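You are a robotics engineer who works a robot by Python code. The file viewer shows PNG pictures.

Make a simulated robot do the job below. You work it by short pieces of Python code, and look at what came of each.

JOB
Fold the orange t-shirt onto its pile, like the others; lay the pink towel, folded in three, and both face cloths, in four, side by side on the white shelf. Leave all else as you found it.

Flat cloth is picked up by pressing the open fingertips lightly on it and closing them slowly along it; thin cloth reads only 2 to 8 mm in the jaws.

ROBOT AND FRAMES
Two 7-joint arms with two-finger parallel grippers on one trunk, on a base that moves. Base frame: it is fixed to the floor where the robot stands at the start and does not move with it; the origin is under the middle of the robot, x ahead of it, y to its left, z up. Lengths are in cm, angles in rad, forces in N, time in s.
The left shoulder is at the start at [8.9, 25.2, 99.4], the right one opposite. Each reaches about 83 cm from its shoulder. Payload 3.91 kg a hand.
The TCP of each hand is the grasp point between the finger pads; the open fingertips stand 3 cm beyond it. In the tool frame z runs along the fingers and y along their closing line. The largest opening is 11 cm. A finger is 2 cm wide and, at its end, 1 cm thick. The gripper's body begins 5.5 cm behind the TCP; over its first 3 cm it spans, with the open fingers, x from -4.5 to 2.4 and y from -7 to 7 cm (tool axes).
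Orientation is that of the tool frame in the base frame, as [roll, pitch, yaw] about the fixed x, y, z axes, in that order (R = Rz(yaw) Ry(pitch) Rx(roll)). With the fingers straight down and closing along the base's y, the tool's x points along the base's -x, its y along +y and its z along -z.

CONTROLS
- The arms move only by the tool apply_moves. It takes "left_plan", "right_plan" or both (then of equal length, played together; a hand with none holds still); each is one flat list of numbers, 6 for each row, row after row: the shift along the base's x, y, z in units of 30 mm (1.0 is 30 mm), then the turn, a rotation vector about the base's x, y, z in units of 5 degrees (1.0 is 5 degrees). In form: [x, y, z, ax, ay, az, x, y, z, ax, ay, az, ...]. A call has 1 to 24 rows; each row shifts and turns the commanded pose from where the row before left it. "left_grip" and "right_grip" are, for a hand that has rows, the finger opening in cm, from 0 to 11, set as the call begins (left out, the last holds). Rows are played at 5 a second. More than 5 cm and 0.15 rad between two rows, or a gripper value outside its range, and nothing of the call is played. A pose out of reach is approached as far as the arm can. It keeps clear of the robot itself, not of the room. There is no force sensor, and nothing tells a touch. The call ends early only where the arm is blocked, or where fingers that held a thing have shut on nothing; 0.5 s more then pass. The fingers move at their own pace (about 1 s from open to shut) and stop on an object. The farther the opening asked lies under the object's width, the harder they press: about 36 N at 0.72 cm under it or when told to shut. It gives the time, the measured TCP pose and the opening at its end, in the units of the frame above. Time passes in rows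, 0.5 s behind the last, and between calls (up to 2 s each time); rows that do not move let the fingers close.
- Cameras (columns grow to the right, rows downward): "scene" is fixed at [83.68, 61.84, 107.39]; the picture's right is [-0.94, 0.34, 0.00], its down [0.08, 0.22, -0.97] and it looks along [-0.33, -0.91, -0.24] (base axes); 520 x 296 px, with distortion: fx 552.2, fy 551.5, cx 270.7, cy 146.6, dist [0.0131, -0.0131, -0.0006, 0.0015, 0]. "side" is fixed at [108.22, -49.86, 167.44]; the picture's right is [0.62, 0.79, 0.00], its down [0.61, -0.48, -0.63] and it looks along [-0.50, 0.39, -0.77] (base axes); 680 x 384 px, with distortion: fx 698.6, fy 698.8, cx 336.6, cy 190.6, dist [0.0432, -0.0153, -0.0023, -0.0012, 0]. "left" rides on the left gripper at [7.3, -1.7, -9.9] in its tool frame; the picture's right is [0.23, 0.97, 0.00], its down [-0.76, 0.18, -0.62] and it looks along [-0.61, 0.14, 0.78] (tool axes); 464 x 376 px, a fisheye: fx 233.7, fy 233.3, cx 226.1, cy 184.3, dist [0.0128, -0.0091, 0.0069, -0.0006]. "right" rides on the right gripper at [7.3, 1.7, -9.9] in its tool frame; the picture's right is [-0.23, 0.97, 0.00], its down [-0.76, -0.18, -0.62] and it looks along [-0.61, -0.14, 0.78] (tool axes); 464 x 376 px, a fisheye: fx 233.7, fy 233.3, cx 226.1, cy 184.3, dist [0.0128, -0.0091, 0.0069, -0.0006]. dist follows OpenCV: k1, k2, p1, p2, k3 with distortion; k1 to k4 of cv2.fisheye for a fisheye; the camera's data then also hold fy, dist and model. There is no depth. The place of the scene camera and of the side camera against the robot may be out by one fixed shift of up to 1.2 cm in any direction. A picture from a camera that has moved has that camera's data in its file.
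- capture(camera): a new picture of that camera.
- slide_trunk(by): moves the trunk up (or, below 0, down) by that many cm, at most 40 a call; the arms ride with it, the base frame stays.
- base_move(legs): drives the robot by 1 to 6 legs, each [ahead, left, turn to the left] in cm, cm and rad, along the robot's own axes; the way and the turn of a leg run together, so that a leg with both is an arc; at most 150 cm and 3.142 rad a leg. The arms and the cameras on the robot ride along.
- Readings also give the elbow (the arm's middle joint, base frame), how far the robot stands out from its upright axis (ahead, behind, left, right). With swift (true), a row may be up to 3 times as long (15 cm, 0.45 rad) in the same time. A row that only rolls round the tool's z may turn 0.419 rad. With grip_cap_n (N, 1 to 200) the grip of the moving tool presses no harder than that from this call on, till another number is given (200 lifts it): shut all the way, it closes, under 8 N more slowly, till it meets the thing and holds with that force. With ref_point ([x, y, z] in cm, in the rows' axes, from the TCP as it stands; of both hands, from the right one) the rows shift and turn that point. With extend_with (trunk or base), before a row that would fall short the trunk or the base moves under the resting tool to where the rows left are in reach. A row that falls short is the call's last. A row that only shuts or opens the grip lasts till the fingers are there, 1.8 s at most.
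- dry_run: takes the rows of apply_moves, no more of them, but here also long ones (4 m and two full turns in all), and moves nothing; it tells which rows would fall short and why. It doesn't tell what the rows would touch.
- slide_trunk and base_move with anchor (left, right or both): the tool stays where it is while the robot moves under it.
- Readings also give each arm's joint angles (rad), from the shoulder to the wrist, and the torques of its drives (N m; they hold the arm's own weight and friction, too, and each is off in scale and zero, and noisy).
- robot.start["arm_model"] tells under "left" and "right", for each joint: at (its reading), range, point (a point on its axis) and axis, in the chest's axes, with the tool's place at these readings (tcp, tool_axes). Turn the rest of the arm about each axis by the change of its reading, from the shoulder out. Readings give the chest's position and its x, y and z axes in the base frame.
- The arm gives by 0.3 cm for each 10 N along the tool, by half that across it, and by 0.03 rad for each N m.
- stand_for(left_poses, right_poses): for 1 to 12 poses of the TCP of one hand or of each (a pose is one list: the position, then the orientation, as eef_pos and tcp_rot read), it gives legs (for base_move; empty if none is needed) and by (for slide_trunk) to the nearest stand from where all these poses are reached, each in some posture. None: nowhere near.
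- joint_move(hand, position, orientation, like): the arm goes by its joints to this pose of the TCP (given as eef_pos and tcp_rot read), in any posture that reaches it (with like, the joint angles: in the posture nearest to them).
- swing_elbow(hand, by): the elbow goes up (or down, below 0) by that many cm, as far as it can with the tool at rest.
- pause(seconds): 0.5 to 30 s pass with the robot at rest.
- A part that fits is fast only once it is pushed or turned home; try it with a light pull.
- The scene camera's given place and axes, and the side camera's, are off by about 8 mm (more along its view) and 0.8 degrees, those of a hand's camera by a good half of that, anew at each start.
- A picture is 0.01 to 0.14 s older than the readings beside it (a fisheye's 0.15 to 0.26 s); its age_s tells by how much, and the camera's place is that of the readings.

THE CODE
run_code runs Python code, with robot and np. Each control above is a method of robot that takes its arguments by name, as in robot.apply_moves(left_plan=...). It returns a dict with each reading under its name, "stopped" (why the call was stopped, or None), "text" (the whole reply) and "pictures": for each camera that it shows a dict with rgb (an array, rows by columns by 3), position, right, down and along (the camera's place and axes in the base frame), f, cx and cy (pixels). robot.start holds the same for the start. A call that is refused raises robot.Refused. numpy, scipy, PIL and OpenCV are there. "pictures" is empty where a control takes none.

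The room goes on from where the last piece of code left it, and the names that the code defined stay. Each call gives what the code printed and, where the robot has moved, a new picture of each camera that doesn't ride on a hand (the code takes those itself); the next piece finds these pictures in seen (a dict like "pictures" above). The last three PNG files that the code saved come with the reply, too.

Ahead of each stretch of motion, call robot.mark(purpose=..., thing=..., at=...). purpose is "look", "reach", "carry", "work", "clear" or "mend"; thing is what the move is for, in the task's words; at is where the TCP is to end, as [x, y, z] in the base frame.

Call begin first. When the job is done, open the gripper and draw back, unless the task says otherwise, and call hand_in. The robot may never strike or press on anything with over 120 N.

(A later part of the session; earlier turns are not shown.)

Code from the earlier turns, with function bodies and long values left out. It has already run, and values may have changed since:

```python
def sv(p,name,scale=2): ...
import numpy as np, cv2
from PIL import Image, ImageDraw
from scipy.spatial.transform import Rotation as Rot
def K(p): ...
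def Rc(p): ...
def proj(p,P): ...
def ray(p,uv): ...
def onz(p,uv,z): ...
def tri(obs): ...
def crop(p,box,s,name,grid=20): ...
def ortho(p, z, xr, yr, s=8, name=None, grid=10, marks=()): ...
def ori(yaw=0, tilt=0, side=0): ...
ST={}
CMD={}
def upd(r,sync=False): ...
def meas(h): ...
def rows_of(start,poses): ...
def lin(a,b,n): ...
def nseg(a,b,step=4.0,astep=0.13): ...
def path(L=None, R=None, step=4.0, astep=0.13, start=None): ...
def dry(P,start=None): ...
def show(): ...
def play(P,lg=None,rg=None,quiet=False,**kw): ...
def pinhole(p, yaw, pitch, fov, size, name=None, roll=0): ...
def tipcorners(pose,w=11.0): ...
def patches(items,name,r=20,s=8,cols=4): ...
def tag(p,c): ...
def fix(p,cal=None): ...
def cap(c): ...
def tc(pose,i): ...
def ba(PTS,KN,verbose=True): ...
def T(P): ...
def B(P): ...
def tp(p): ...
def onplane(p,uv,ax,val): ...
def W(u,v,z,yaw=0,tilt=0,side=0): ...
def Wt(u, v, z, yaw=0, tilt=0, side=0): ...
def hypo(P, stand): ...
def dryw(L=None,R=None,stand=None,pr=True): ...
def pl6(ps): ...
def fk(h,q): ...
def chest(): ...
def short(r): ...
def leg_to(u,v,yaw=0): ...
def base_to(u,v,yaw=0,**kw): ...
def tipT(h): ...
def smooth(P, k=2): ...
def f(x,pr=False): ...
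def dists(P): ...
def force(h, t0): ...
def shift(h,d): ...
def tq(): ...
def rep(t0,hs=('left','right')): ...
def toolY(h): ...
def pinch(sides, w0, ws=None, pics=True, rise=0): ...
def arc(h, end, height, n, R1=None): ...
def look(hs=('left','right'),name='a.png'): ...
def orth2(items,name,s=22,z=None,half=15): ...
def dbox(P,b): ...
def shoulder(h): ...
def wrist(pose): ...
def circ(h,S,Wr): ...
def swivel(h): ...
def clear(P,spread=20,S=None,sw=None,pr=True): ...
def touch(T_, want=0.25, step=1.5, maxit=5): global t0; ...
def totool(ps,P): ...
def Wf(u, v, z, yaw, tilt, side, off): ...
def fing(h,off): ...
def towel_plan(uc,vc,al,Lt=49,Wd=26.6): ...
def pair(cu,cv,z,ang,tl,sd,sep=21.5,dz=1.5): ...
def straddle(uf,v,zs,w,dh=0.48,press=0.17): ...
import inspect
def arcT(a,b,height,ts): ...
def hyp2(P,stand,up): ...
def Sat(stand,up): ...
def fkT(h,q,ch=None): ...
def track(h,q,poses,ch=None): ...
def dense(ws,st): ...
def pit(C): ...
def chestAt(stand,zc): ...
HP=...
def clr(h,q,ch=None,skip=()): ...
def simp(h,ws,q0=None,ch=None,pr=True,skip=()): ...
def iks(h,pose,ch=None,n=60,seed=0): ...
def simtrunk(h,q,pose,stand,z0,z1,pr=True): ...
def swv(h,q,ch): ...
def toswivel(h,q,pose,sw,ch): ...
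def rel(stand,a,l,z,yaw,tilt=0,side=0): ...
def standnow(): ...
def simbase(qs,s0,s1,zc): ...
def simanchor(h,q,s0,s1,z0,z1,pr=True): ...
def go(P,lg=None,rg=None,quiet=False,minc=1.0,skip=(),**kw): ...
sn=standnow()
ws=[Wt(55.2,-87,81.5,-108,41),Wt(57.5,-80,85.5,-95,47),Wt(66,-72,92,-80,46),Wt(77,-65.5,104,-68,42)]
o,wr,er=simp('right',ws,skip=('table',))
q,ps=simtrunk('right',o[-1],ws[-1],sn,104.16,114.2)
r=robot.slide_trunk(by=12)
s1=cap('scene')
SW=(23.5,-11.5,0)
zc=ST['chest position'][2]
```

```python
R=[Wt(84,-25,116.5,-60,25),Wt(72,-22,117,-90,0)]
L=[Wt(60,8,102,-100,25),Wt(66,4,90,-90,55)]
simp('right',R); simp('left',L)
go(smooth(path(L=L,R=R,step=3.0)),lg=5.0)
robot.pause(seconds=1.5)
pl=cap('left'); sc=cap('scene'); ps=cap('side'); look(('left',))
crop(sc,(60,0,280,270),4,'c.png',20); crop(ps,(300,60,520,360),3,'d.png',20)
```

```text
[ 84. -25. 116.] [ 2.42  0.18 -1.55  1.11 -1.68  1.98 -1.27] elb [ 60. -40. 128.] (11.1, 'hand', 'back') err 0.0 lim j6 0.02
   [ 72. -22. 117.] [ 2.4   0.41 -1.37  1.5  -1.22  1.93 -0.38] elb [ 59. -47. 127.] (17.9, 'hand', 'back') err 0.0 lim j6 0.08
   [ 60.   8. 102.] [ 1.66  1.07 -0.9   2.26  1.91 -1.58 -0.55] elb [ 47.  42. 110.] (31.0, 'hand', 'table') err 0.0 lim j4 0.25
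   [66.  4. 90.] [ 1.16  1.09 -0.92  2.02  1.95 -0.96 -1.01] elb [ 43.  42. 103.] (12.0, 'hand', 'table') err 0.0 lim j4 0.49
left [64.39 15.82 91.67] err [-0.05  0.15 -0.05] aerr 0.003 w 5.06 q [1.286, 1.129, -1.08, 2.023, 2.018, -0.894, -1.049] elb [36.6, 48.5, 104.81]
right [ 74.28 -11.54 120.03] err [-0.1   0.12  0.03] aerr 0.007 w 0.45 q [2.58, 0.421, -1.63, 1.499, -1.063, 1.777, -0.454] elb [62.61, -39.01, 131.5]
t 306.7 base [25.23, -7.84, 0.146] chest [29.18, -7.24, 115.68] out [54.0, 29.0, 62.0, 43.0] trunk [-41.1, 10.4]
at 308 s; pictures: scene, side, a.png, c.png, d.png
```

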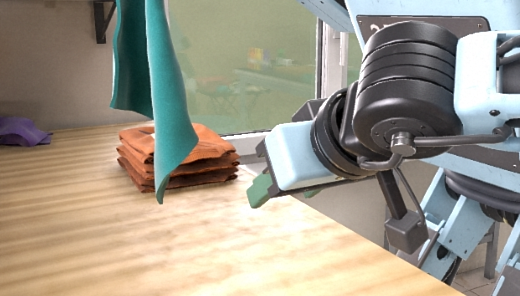

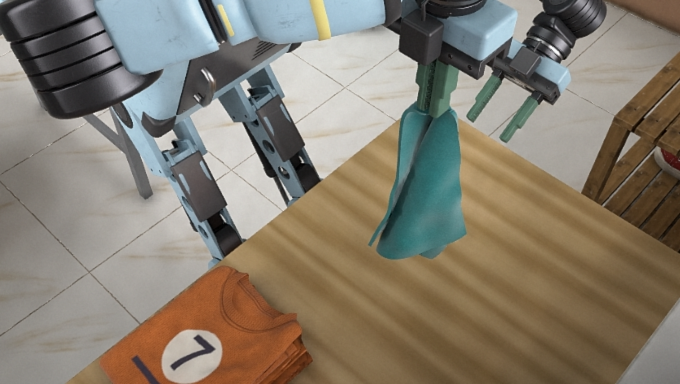

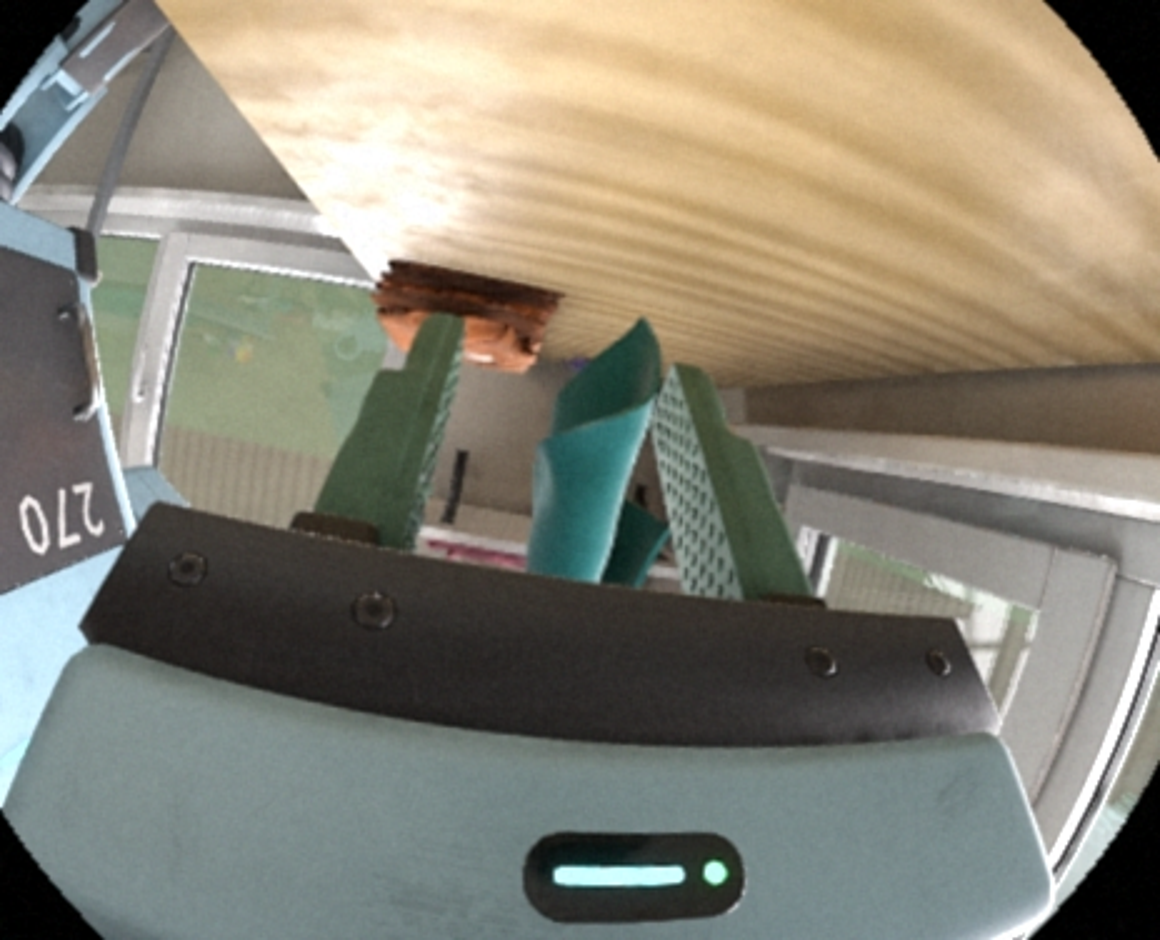

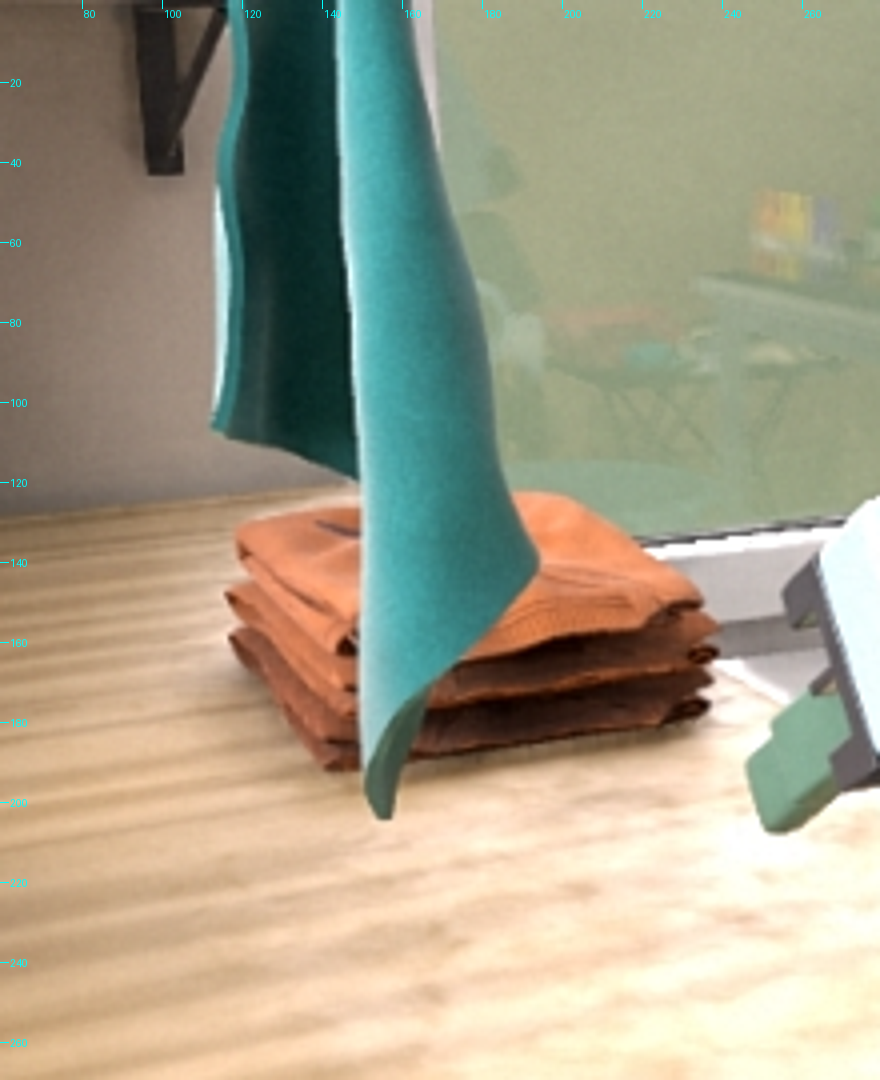

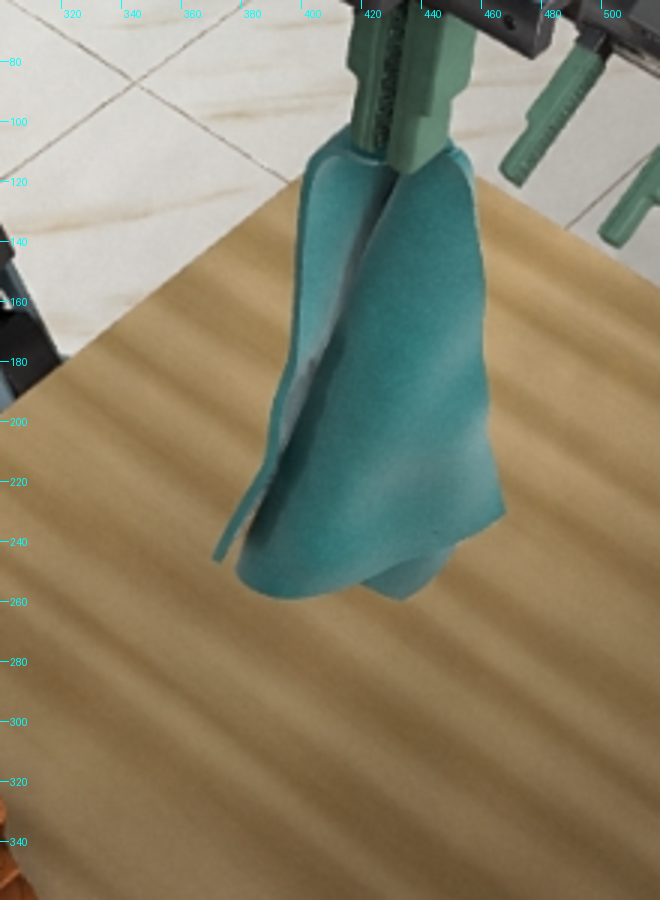

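```python
pl=cap('left'); sc=cap('scene'); ps=cap('side')
S_,D_,L_=tp(sc),tp(ps),tp(pl)
crop(sc,(90,40,210,220),5,'c.png',10); crop(ps,(350,170,490,280),7,'d.png',10); crop(pl,(200,115,290,245),7,'e.png',10)
print(tri([(S_,(113,107)),(D_,(468,230))]), tri([(S_,(113,107)),(D_,(468,230)),(L_,(268,213))]))
print('bottom',tri([(S_,(156,204)),(L_,(257,127))]))
print('other',tri([(D_,(371,246)),(L_,(216,177))]))
```

```text
(array([ 77.82, -17.56,  96.41]), array([0.15, 0.15])) (array([ 77.66, -17.72,  96.51]), array([0.32, 0.14, 0.34]))
bottom (array([ 72.92, -18.  ,  82.8 ]), array([0.27, 0.27]))
other (array([ 68.65, -25.61,  92.46]), array([0.14, 0.14]))
at 311 s; pictures: c.png, d.png, e.png
```

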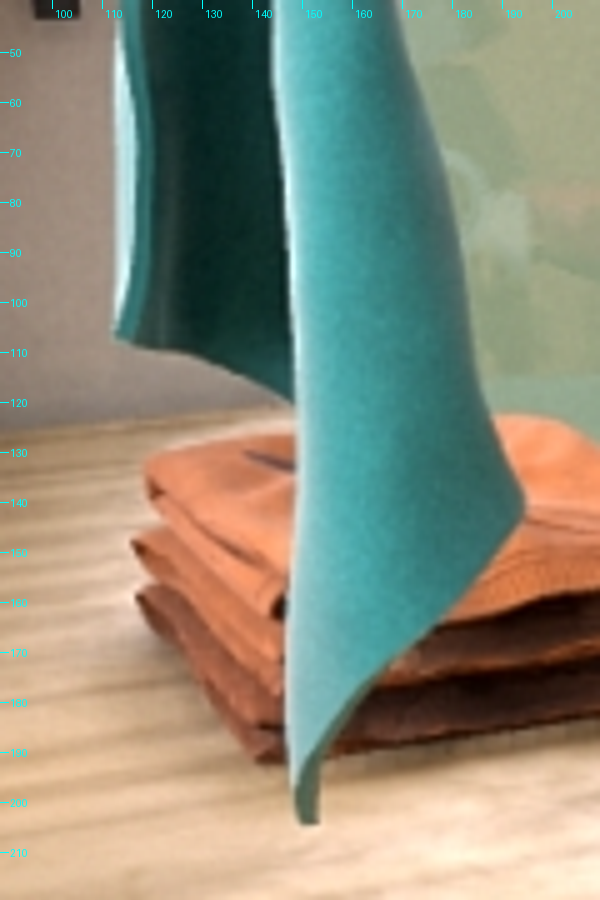

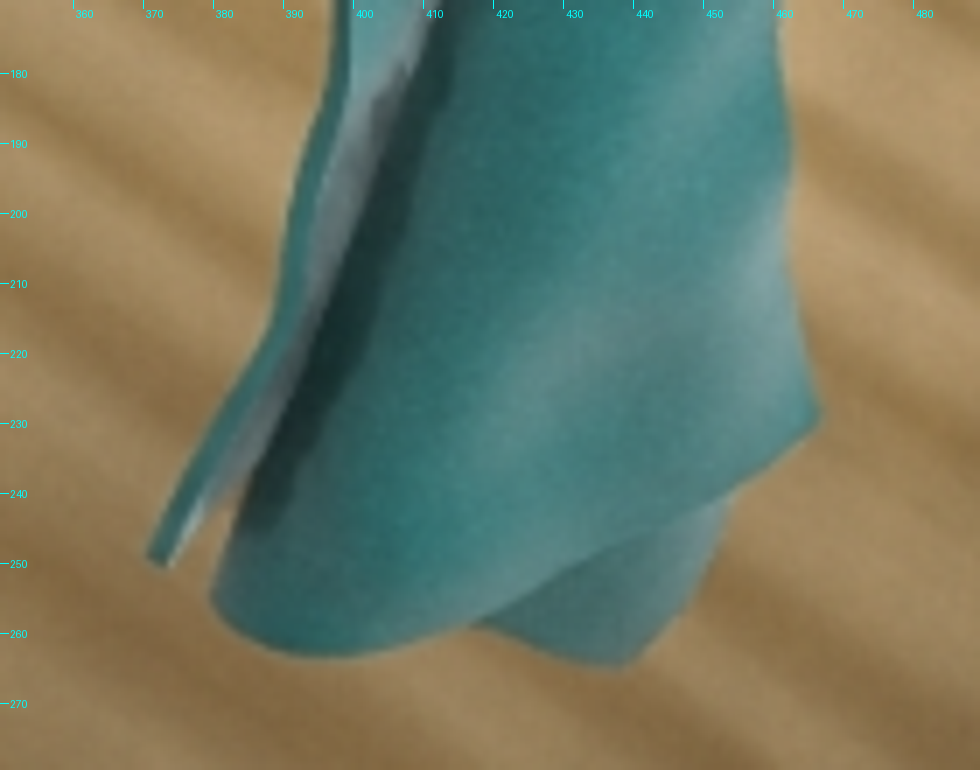

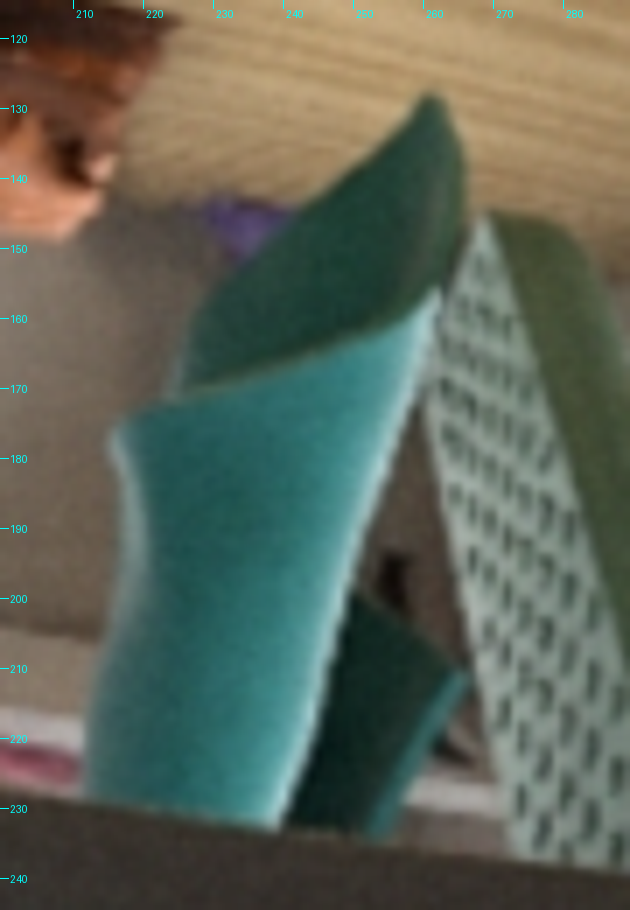

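```python
robot.mark(purpose='reach',thing='teal face cloth',at=[float(x) for x in B([77.5,-17.5,98.5])])
L=[Wt(74,-4,95.5,-95,68),Wt(78.2,-13.5,99.2,-98,75)]
simp('left',L+[Wt(77.3,-20.3,97.5,-98,75)])
go(smooth(path(L=L,step=3.0),1),lg=4.0)
pl=cap('left'); sc=cap('scene'); ps=cap('side'); look(('left',))
S_,D_,L_=tp(sc),tp(ps),tp(pl)
crop(ps,(350,90,590,290),5,'d.png',10); crop(sc,(60,0,260,220),4,'c.png',10)
```

```text
[74. -4. 96.] [ 1.4   0.77 -1.02  1.67  2.18 -1.02 -1.16] elb [ 52.  35. 101.] (11.6, 'hand', 'table') err 0.0 lim j5 0.69
   [ 78. -14.  99.] [ 1.5   0.47 -1.02  1.4   2.2  -1.04 -1.19] elb [ 57.  27. 101.] (13.2, 'hand', 'table') err 0.0 lim j5 0.66
   [ 77. -20.  98.] [ 1.5   0.34 -1.09  1.36  2.14 -0.94 -1.16] elb [ 58.  22. 100.] (13.1, 'hand', 'table') err 0.0 lim j5 0.73
left [ 79.28   0.54 100.  ] err [-0.04  0.02  0.02] aerr 0.004 w 4.06 q [1.492, 0.468, -1.018, 1.403, 2.201, -1.049, -1.183] elb [52.9, 34.3, 100.69]
right [ 74.3  -11.57 120.06] err [-0.08  0.09  0.06] aerr 0.005 w 0.45 q [2.58, 0.421, -1.632, 1.501, -1.066, 1.777, -0.457] elb [62.61, -39.01, 131.5]
t 313.0 base [25.23, -7.84, 0.146] chest [29.18, -7.28, 115.72] out [63.0, 29.0, 46.0, 43.0] trunk [-41.1, 10.4]
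at 313 s; pictures: scene, side, a.png, d.png, c.png
```

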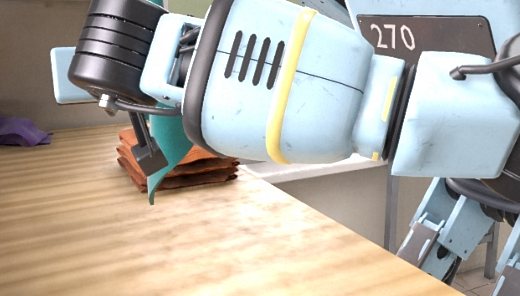

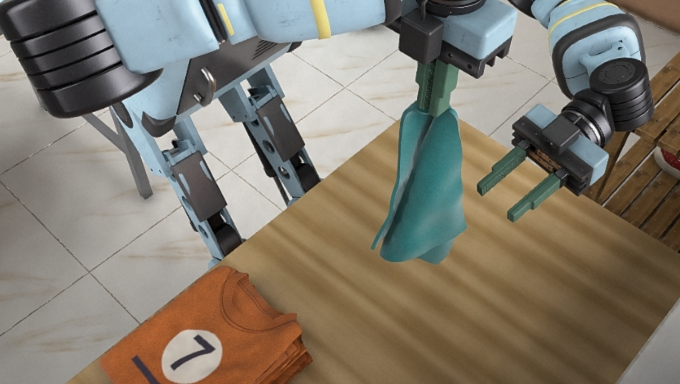

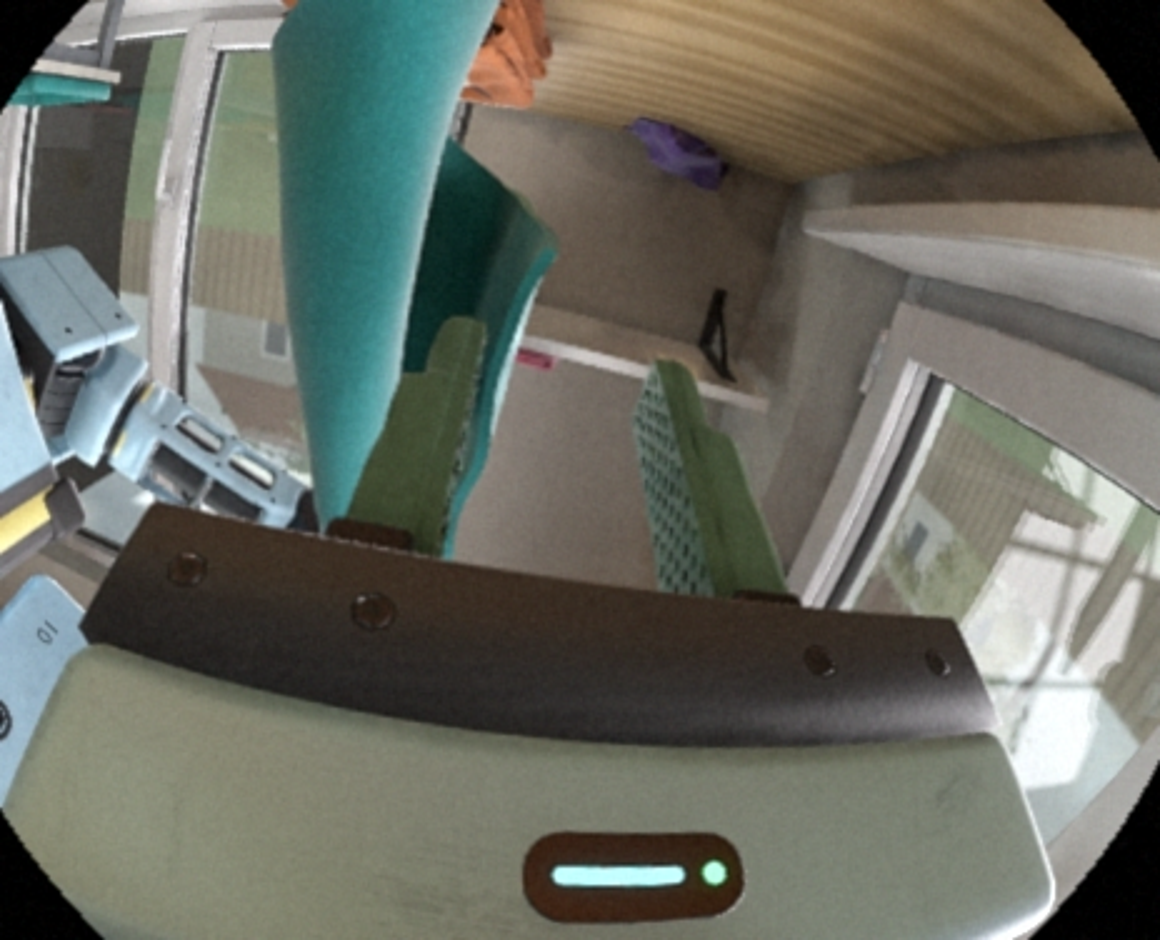

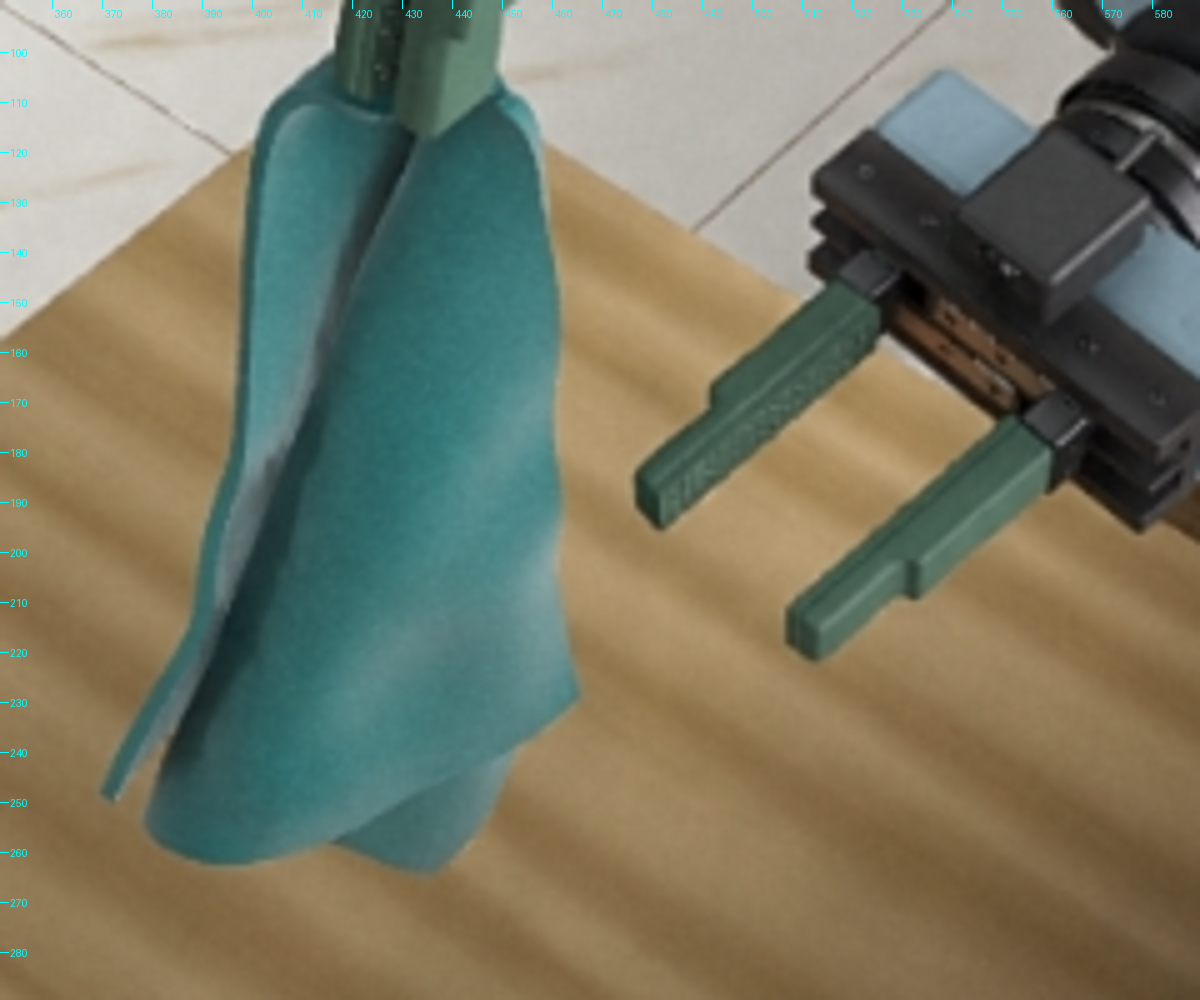

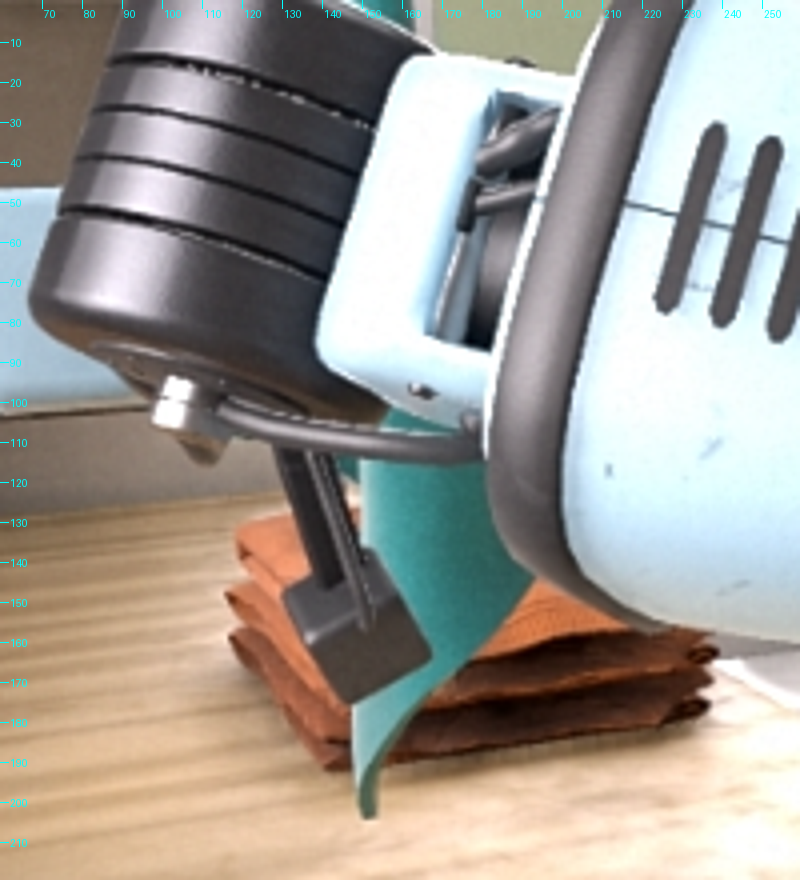

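```python
p,R=meas('left')
for off in(-2.5,2.5):
    X=T(p+R.apply([0,off,3.])); print(X.round(2),proj(D_,X[None]))
X,res=tri([(L_,(222,100)),(D_,(465,229))]); print(X,res, 'tool',R.inv().apply(B(X)-p).round(2))
print('edge 3cm up',[np.round(R.inv().apply(B(L_['position']+ray(L_,uv)[0]*d)-p),2).tolist() for uv in[(208,132),(200,160)] for d in(18,19,20)])
```

```text
[ 75.68 -13.13  99.23] [[479.81883009 187.75639486]]
[ 80.63 -13.83  99.22] [[509.11809764 212.78283292]]
[ 77.08 -17.58  96.44] [0.21 0.21] tool [ 1.6  -0.48  7.79]
edge 3cm up [[-0.77, -1.24, 6.37], [-1.2, -1.21, 7.27], [-1.64, -1.19, 8.17], [-2.71, -1.43, 5.28], [-3.25, -1.41, 6.12], [-3.8, -1.4, 6.96]]
at 313 s; pictures: none, as the robot has not moved
```

```python
p,R=CMD['left']
L=[(p+R.apply([0.1,-1.1,3.0]),R),(p+R.apply([0.1,-1.1,6.9]),R)]
go(path(L=L,step=1.8),quiet=True)
p1=cap('left'); d1=cap('side')
go({'left':[CMD['left']]},lg=0)
p2=cap('left'); d2=cap('side')
Image.fromarray(np.hstack([p1['rgb'],p2['rgb']])).resize((1484,601),Image.BICUBIC).save('a.png')
Image.fromarray(np.hstack([d1['rgb'][140:290,380:540],d2['rgb'][140:290,380:540]])).resize((1440,675),Image.BICUBIC).save('d.png')
```

```text
left [78.16 -6.03 98.06] err [-0.07  0.09 -0.03] aerr 0.005 w 0.29 q [1.477, 0.368, -1.086, 1.429, 2.122, -0.916, -1.143] elb [54.01, 31.29, 99.39]
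right [ 74.3  -11.57 120.06] err [-0.08  0.09  0.06] aerr 0.005 w 0.45 q [2.581, 0.421, -1.63, 1.499, -1.065, 1.778, -0.457] elb [62.61, -39.0, 131.4]
t 317.2 base [25.23, -7.84, 0.146] chest [29.22, -7.27, 115.64] out [61.0, 29.0, 42.0, 43.0] trunk [-41.1, 10.4]
at 317 s; pictures: scene, side, a.png, d.png
```

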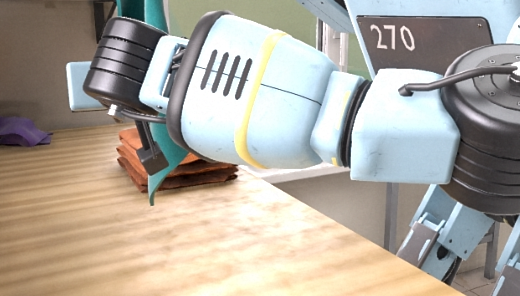

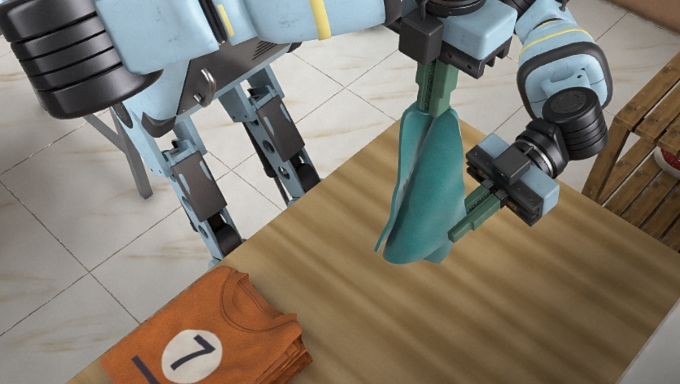

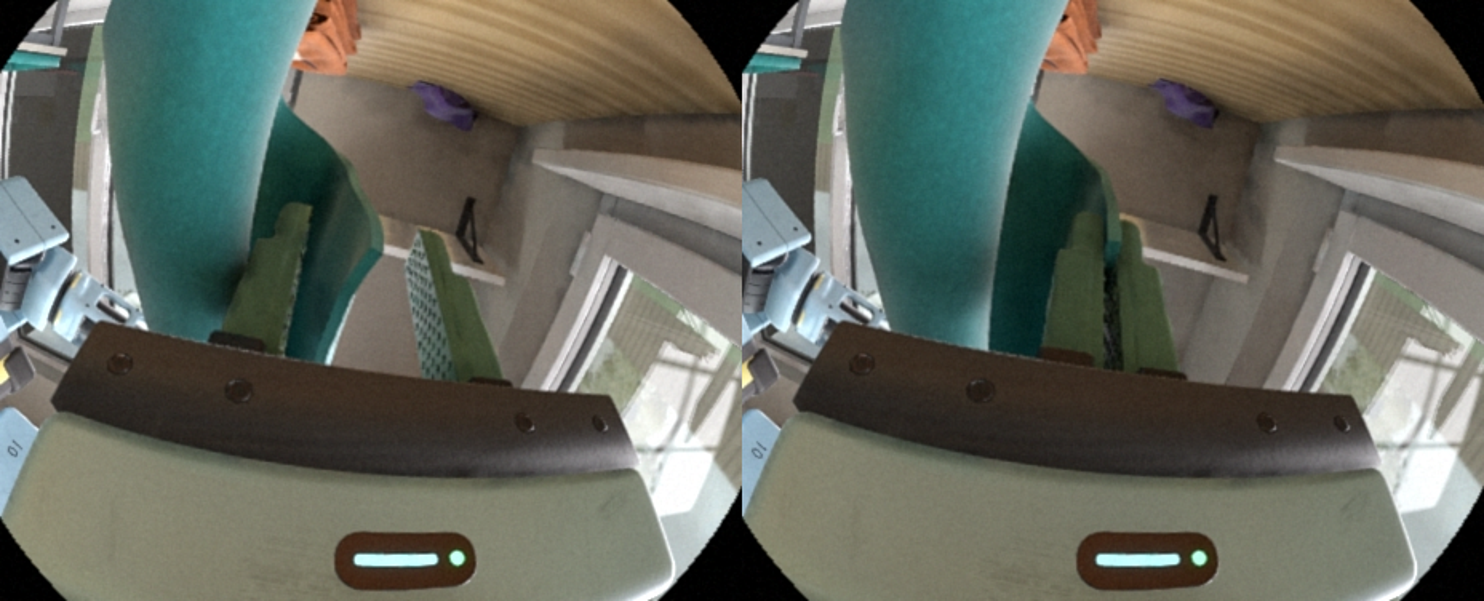

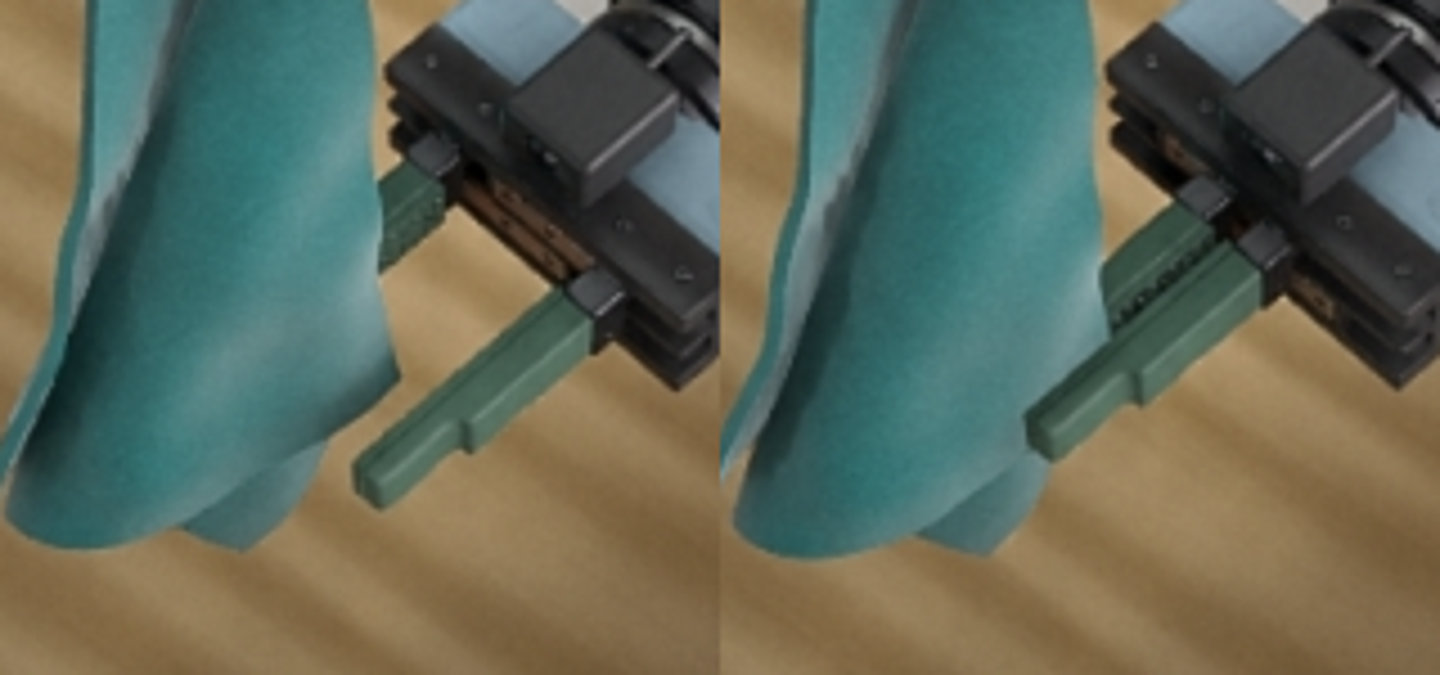

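```python
robot.mark(purpose='work',thing='teal face cloth',at=[float(x) for x in B([64,-2,110])])
a0=tipT('left'); b0=tipT('right'); c0_=(a0+b0)/2; d0=a0-b0; n0=np.linalg.norm(d0); print(n0)
d1=np.array([0,1.,0]); c1=np.array([64,-12.5,107.5]); om=np.arccos(d0@d1/n0)
RL0=CMD['left'][1]; RL1=Wt(0,0,0,-90,0)[1]; rv=(RL1*RL0.inv()).as_rotvec()
L=[];R=[]
for t in np.linspace(0,1,15)[1:]:
    s=t*t*(3-2*t)*0.5+t*0.5
    d=(np.sin((1-s)*om)*d0/n0+np.sin(s*om)*d1)/np.sin(om)*(n0+(21.0-n0)*s); c=c0_+(c1-c0_)*s
    Rl=Rot.from_rotvec(rv*s**1.3)*RL0
    L.append((B(c+d/2)-Rl.apply([0,0,3.]),Rl)); R.append(Wt(*(c-d/2),-90))
def handgap(Lp,Rp):
    A=Lp[0]+Lp[1].apply(np.vstack([HP,[[0,0,3],[0,0,0],[0,0,-19]]])); Bq=Rp[0]+Rp[1].apply(np.vstack([HP,[[0,0,3],[0,0,0],[0,0,-19]]]))
    return np.linalg.norm(A[:,None]-Bq[None],axis=2).min()
print([round(handgap(a,b),1) for a,b in zip(L,R)])
go({'left':L,'right':R})
sc=cap('scene'); ps=cap('side'); look()
crop(ps,(300,60,560,300),4,'d.png',20)
```

```text
20.322478151331772
[17.0, 17.5, 17.9, 18.3, 18.6, 18.7, 17.0, 15.3, 13.5, 11.6, 10.0, 8.7, 7.7, 6.7]
left [ 63.57   7.1  110.46] err [-0.08  0.08 -0.04] aerr 0.002 w 0.29 q [2.316, 0.527, -1.447, 1.972, 1.916, -1.716, -0.084] elb [54.1, 36.01, 123.99]
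right [ 66.51 -13.71 110.53] err [-0.09  0.07  0.03] aerr 0.000 w 0.45 q [2.527, 0.59, -1.689, 2.0, -1.121, 1.552, -0.192] elb [62.19, -44.31, 128.79]
t 320.7 base [25.23, -7.84, 0.146] chest [29.21, -7.27, 115.69] out [46.0, 29.0, 46.0, 48.0] trunk [-41.1, 10.4]
at 321 s; pictures: scene, side, a.png, d.png
```

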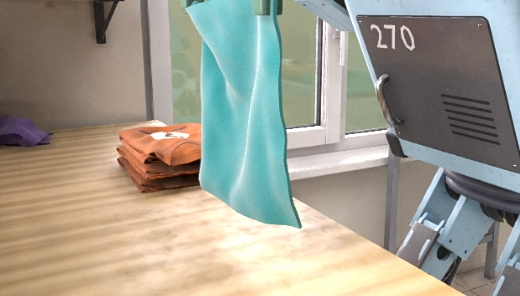

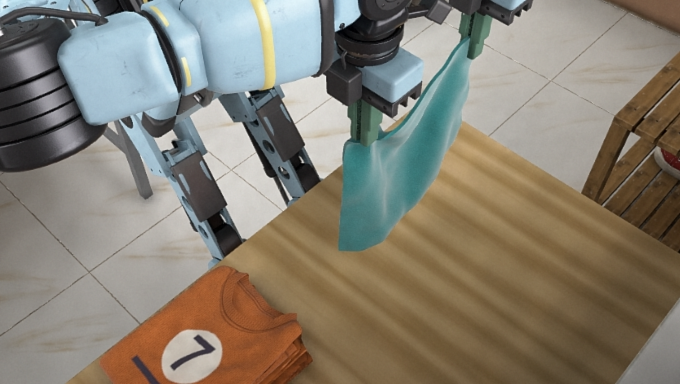

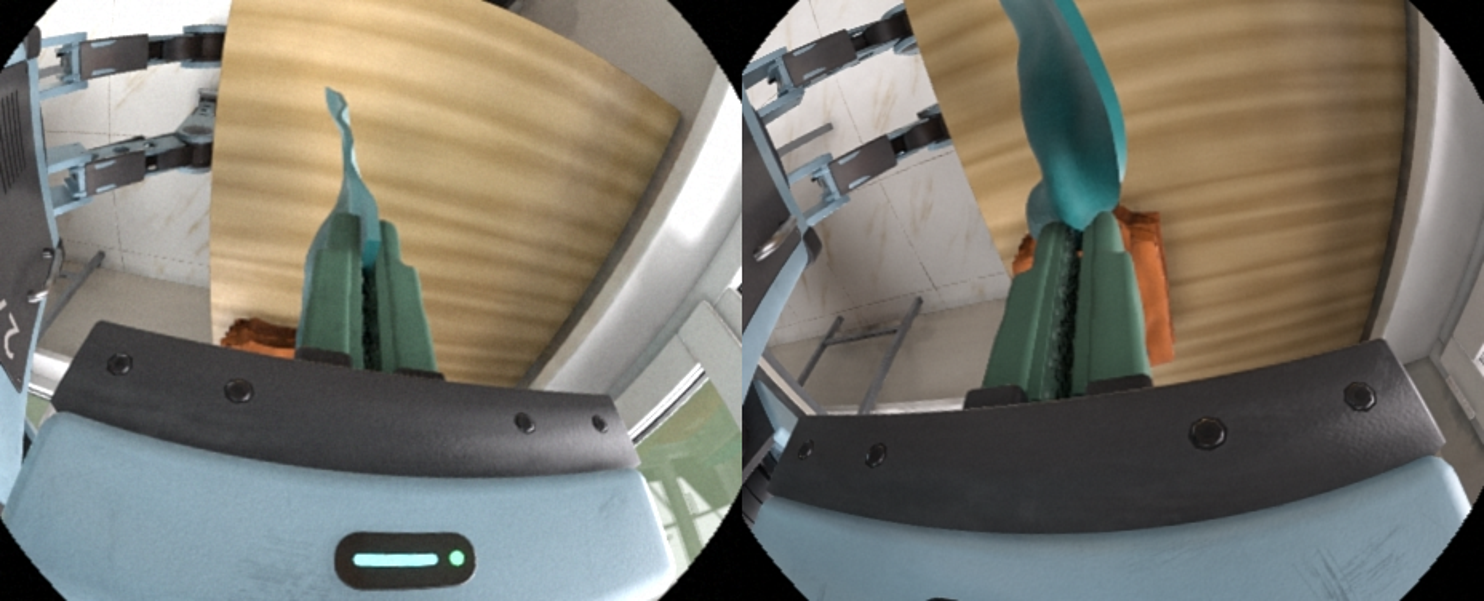

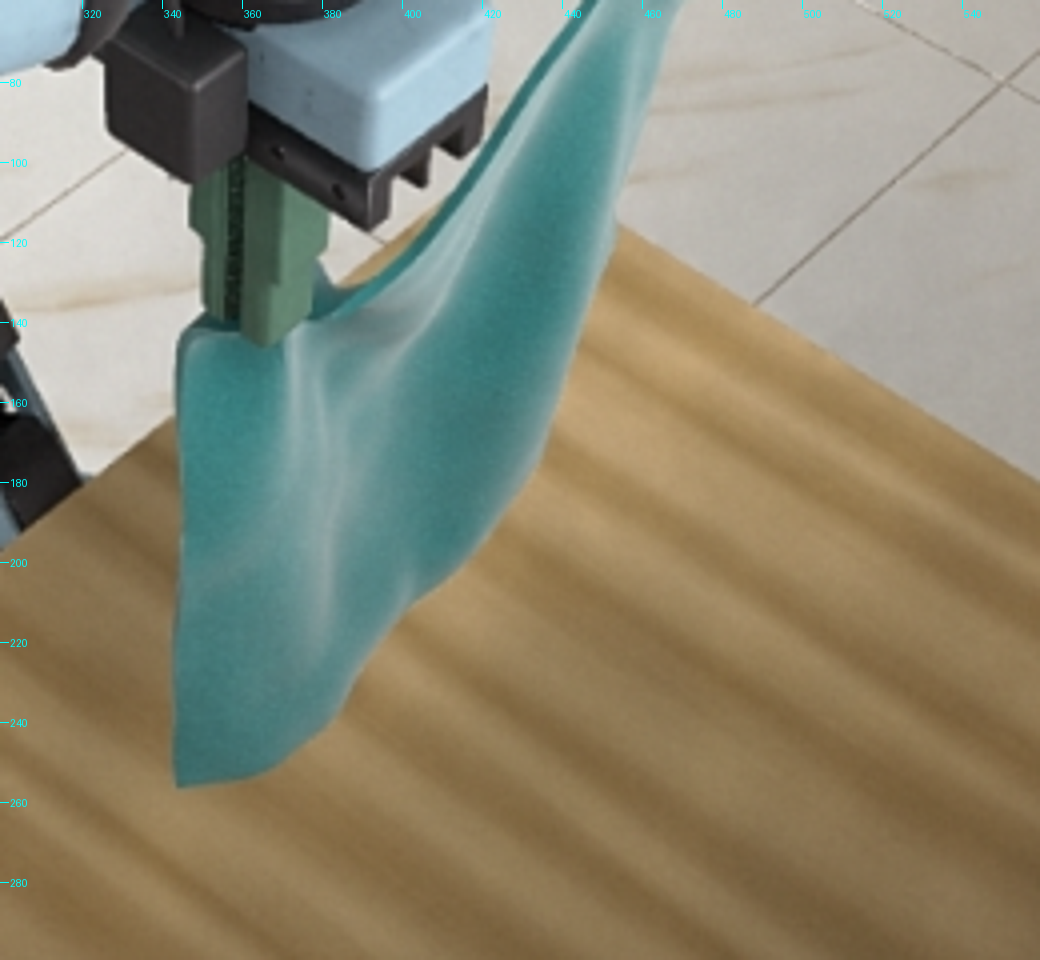

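```python
pl=cap('left'); pr_=cap('right'); sc=cap('scene'); ps=cap('side')
S_,D_,L_,R_=tp(sc),tp(ps),tp(pl),tp(pr_)
crop(sc,(170,0,320,240),4,'c.png',10); crop(ps,(320,20,500,270),4,'d.png',10); crop(pr_,(160,0,280,180),5,'e.png',10)
```

```text
at 323 s; pictures: c.png, d.png, e.png
```

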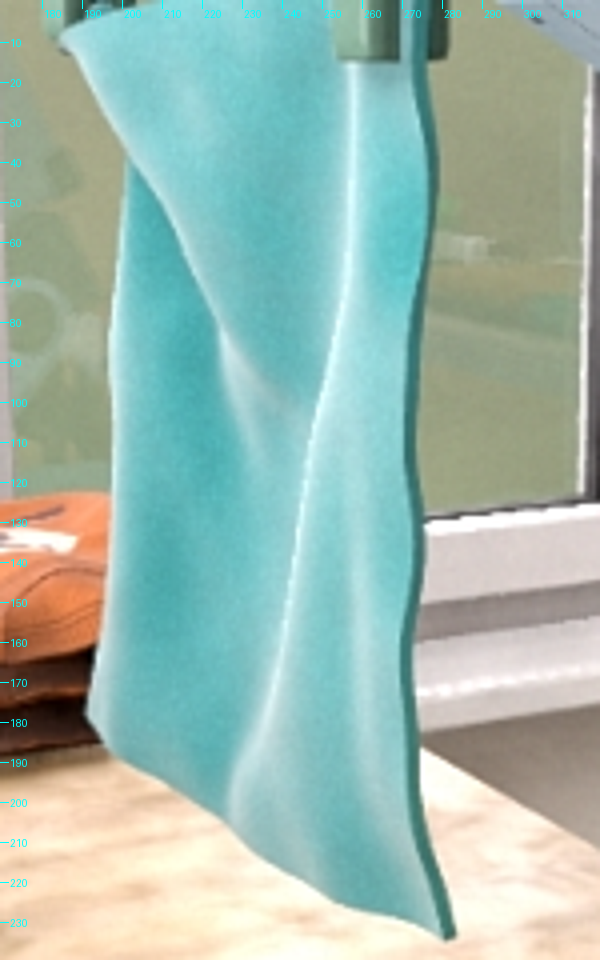

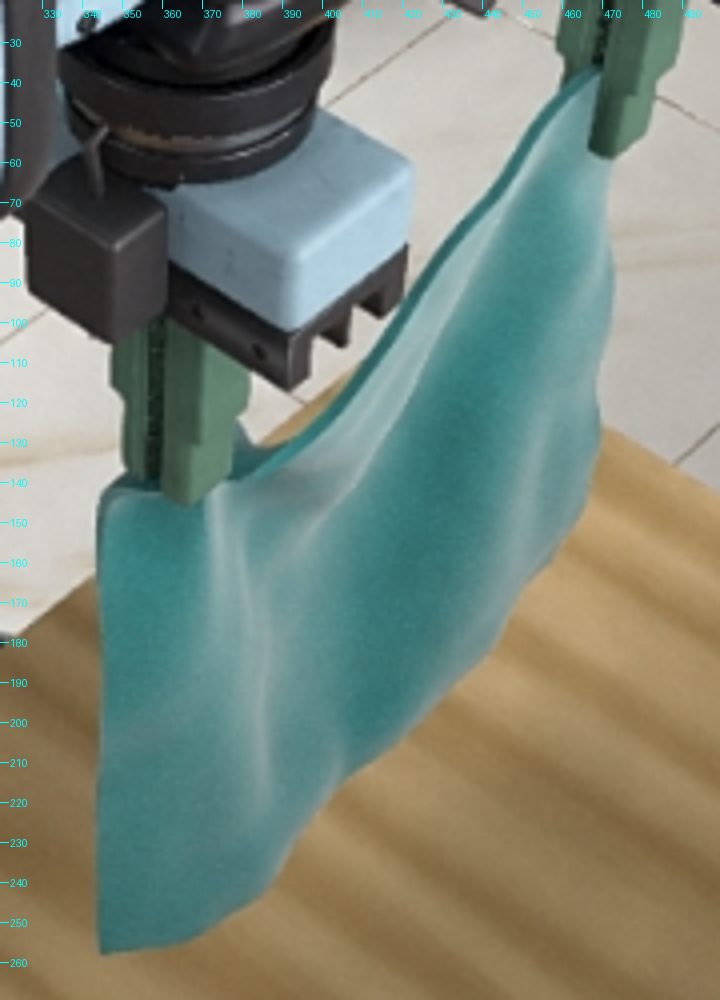

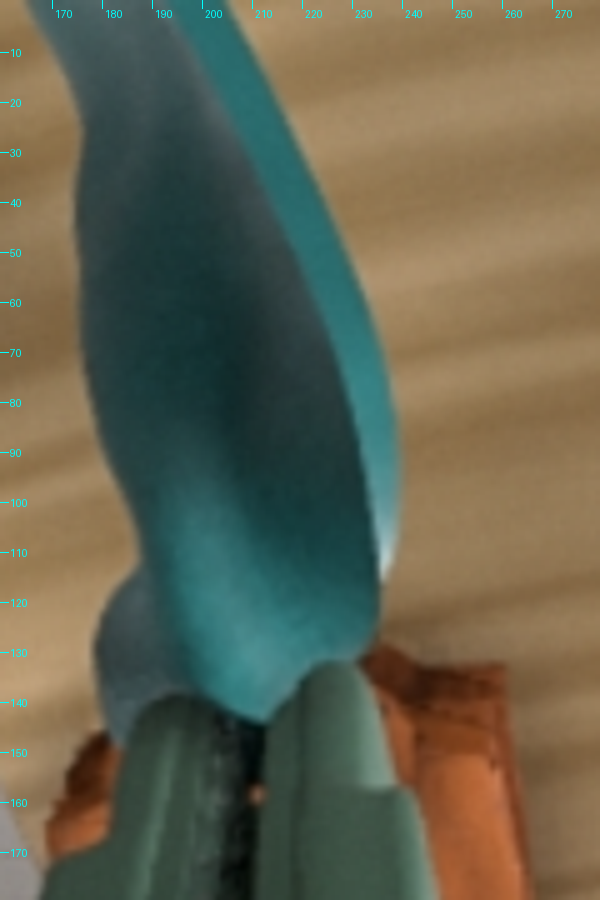

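```python
print('LB',tri([(S_,(282,234)),(L_,(208,56))]),tri([(S_,(282,234)),(D_,(466,148))]))
print('RB',tri([(S_,(191,178)),(D_,(344.5,257))]))
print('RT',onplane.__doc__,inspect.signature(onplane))
def onu(Q,uv,u):
    d=ray(Q,uv)[0]; return (Q['position']+d*(u-Q['position'][0])/d[0]).round(1)
for uv in[(345,143),(362,143),(378,139),(392,130),(410,108),(430,84),(450,56),(468,37)]: print(uv,onu(D_,uv,64.3))
for h in('left','right'): print(tipT(h),proj(D_,tipT(h)[None]),proj(S_,tipT(h)[None]))
```

```text
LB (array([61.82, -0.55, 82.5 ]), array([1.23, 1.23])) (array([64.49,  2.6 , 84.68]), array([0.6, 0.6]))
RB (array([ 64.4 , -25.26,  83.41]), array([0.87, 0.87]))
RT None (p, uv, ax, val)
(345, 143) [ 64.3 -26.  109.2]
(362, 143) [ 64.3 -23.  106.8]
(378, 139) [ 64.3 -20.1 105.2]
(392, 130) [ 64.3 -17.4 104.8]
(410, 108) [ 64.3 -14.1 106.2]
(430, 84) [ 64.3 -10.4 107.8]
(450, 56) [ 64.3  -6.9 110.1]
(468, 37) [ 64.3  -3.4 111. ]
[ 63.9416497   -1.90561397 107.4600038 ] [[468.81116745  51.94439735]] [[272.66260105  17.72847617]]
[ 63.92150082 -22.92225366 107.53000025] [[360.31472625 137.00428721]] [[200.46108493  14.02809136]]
at 323 s; pictures: none, as the robot has not moved
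```

```python
vL,vR=-1.4,-23.5
pts=[(62.5,105),(64.5,101.8),(69,98.3),(79.5,88.8)]
L=[Wt(u,vL,z,-90) for u,z in pts]; R=[Wt(u,vR,z-0.3,-90) for u,z in pts]
go(smooth(path(L=L,R=R,step=1.8),1))
pl,pr_=look(); ps=cap('side'); sc=cap('scene')
ortho(tp(ps),78.2,(55,90),(-35,10),20,'s.png',5)
orth2([(pl,(72,-5),[]),(pr_,(72,-20),[])],'b.png',s=22,z=78.25,half=15)
```

```text
left [78.79  9.87 91.77] err [-0.12  0.08 -0.03] aerr 0.003 w 0.29 q [2.002, 0.391, -1.665, 1.442, 1.566, -1.466, -0.518] elb [57.7, 32.18, 113.9]
right [ 81.87 -12.03  91.58] err [-0.14  0.06  0.08] aerr 0.003 w 0.45 q [2.147, 0.412, -1.89, 1.468, -1.422, 1.316, -0.555] elb [67.19, -38.19, 117.81]
t 327.4 base [25.23, -7.84, 0.146] chest [29.18, -7.26, 115.66] out [62.0, 29.0, 42.0, 43.0] trunk [-41.1, 10.4]
at 328 s; pictures: scene, side, a.png, s.png, b.png
```

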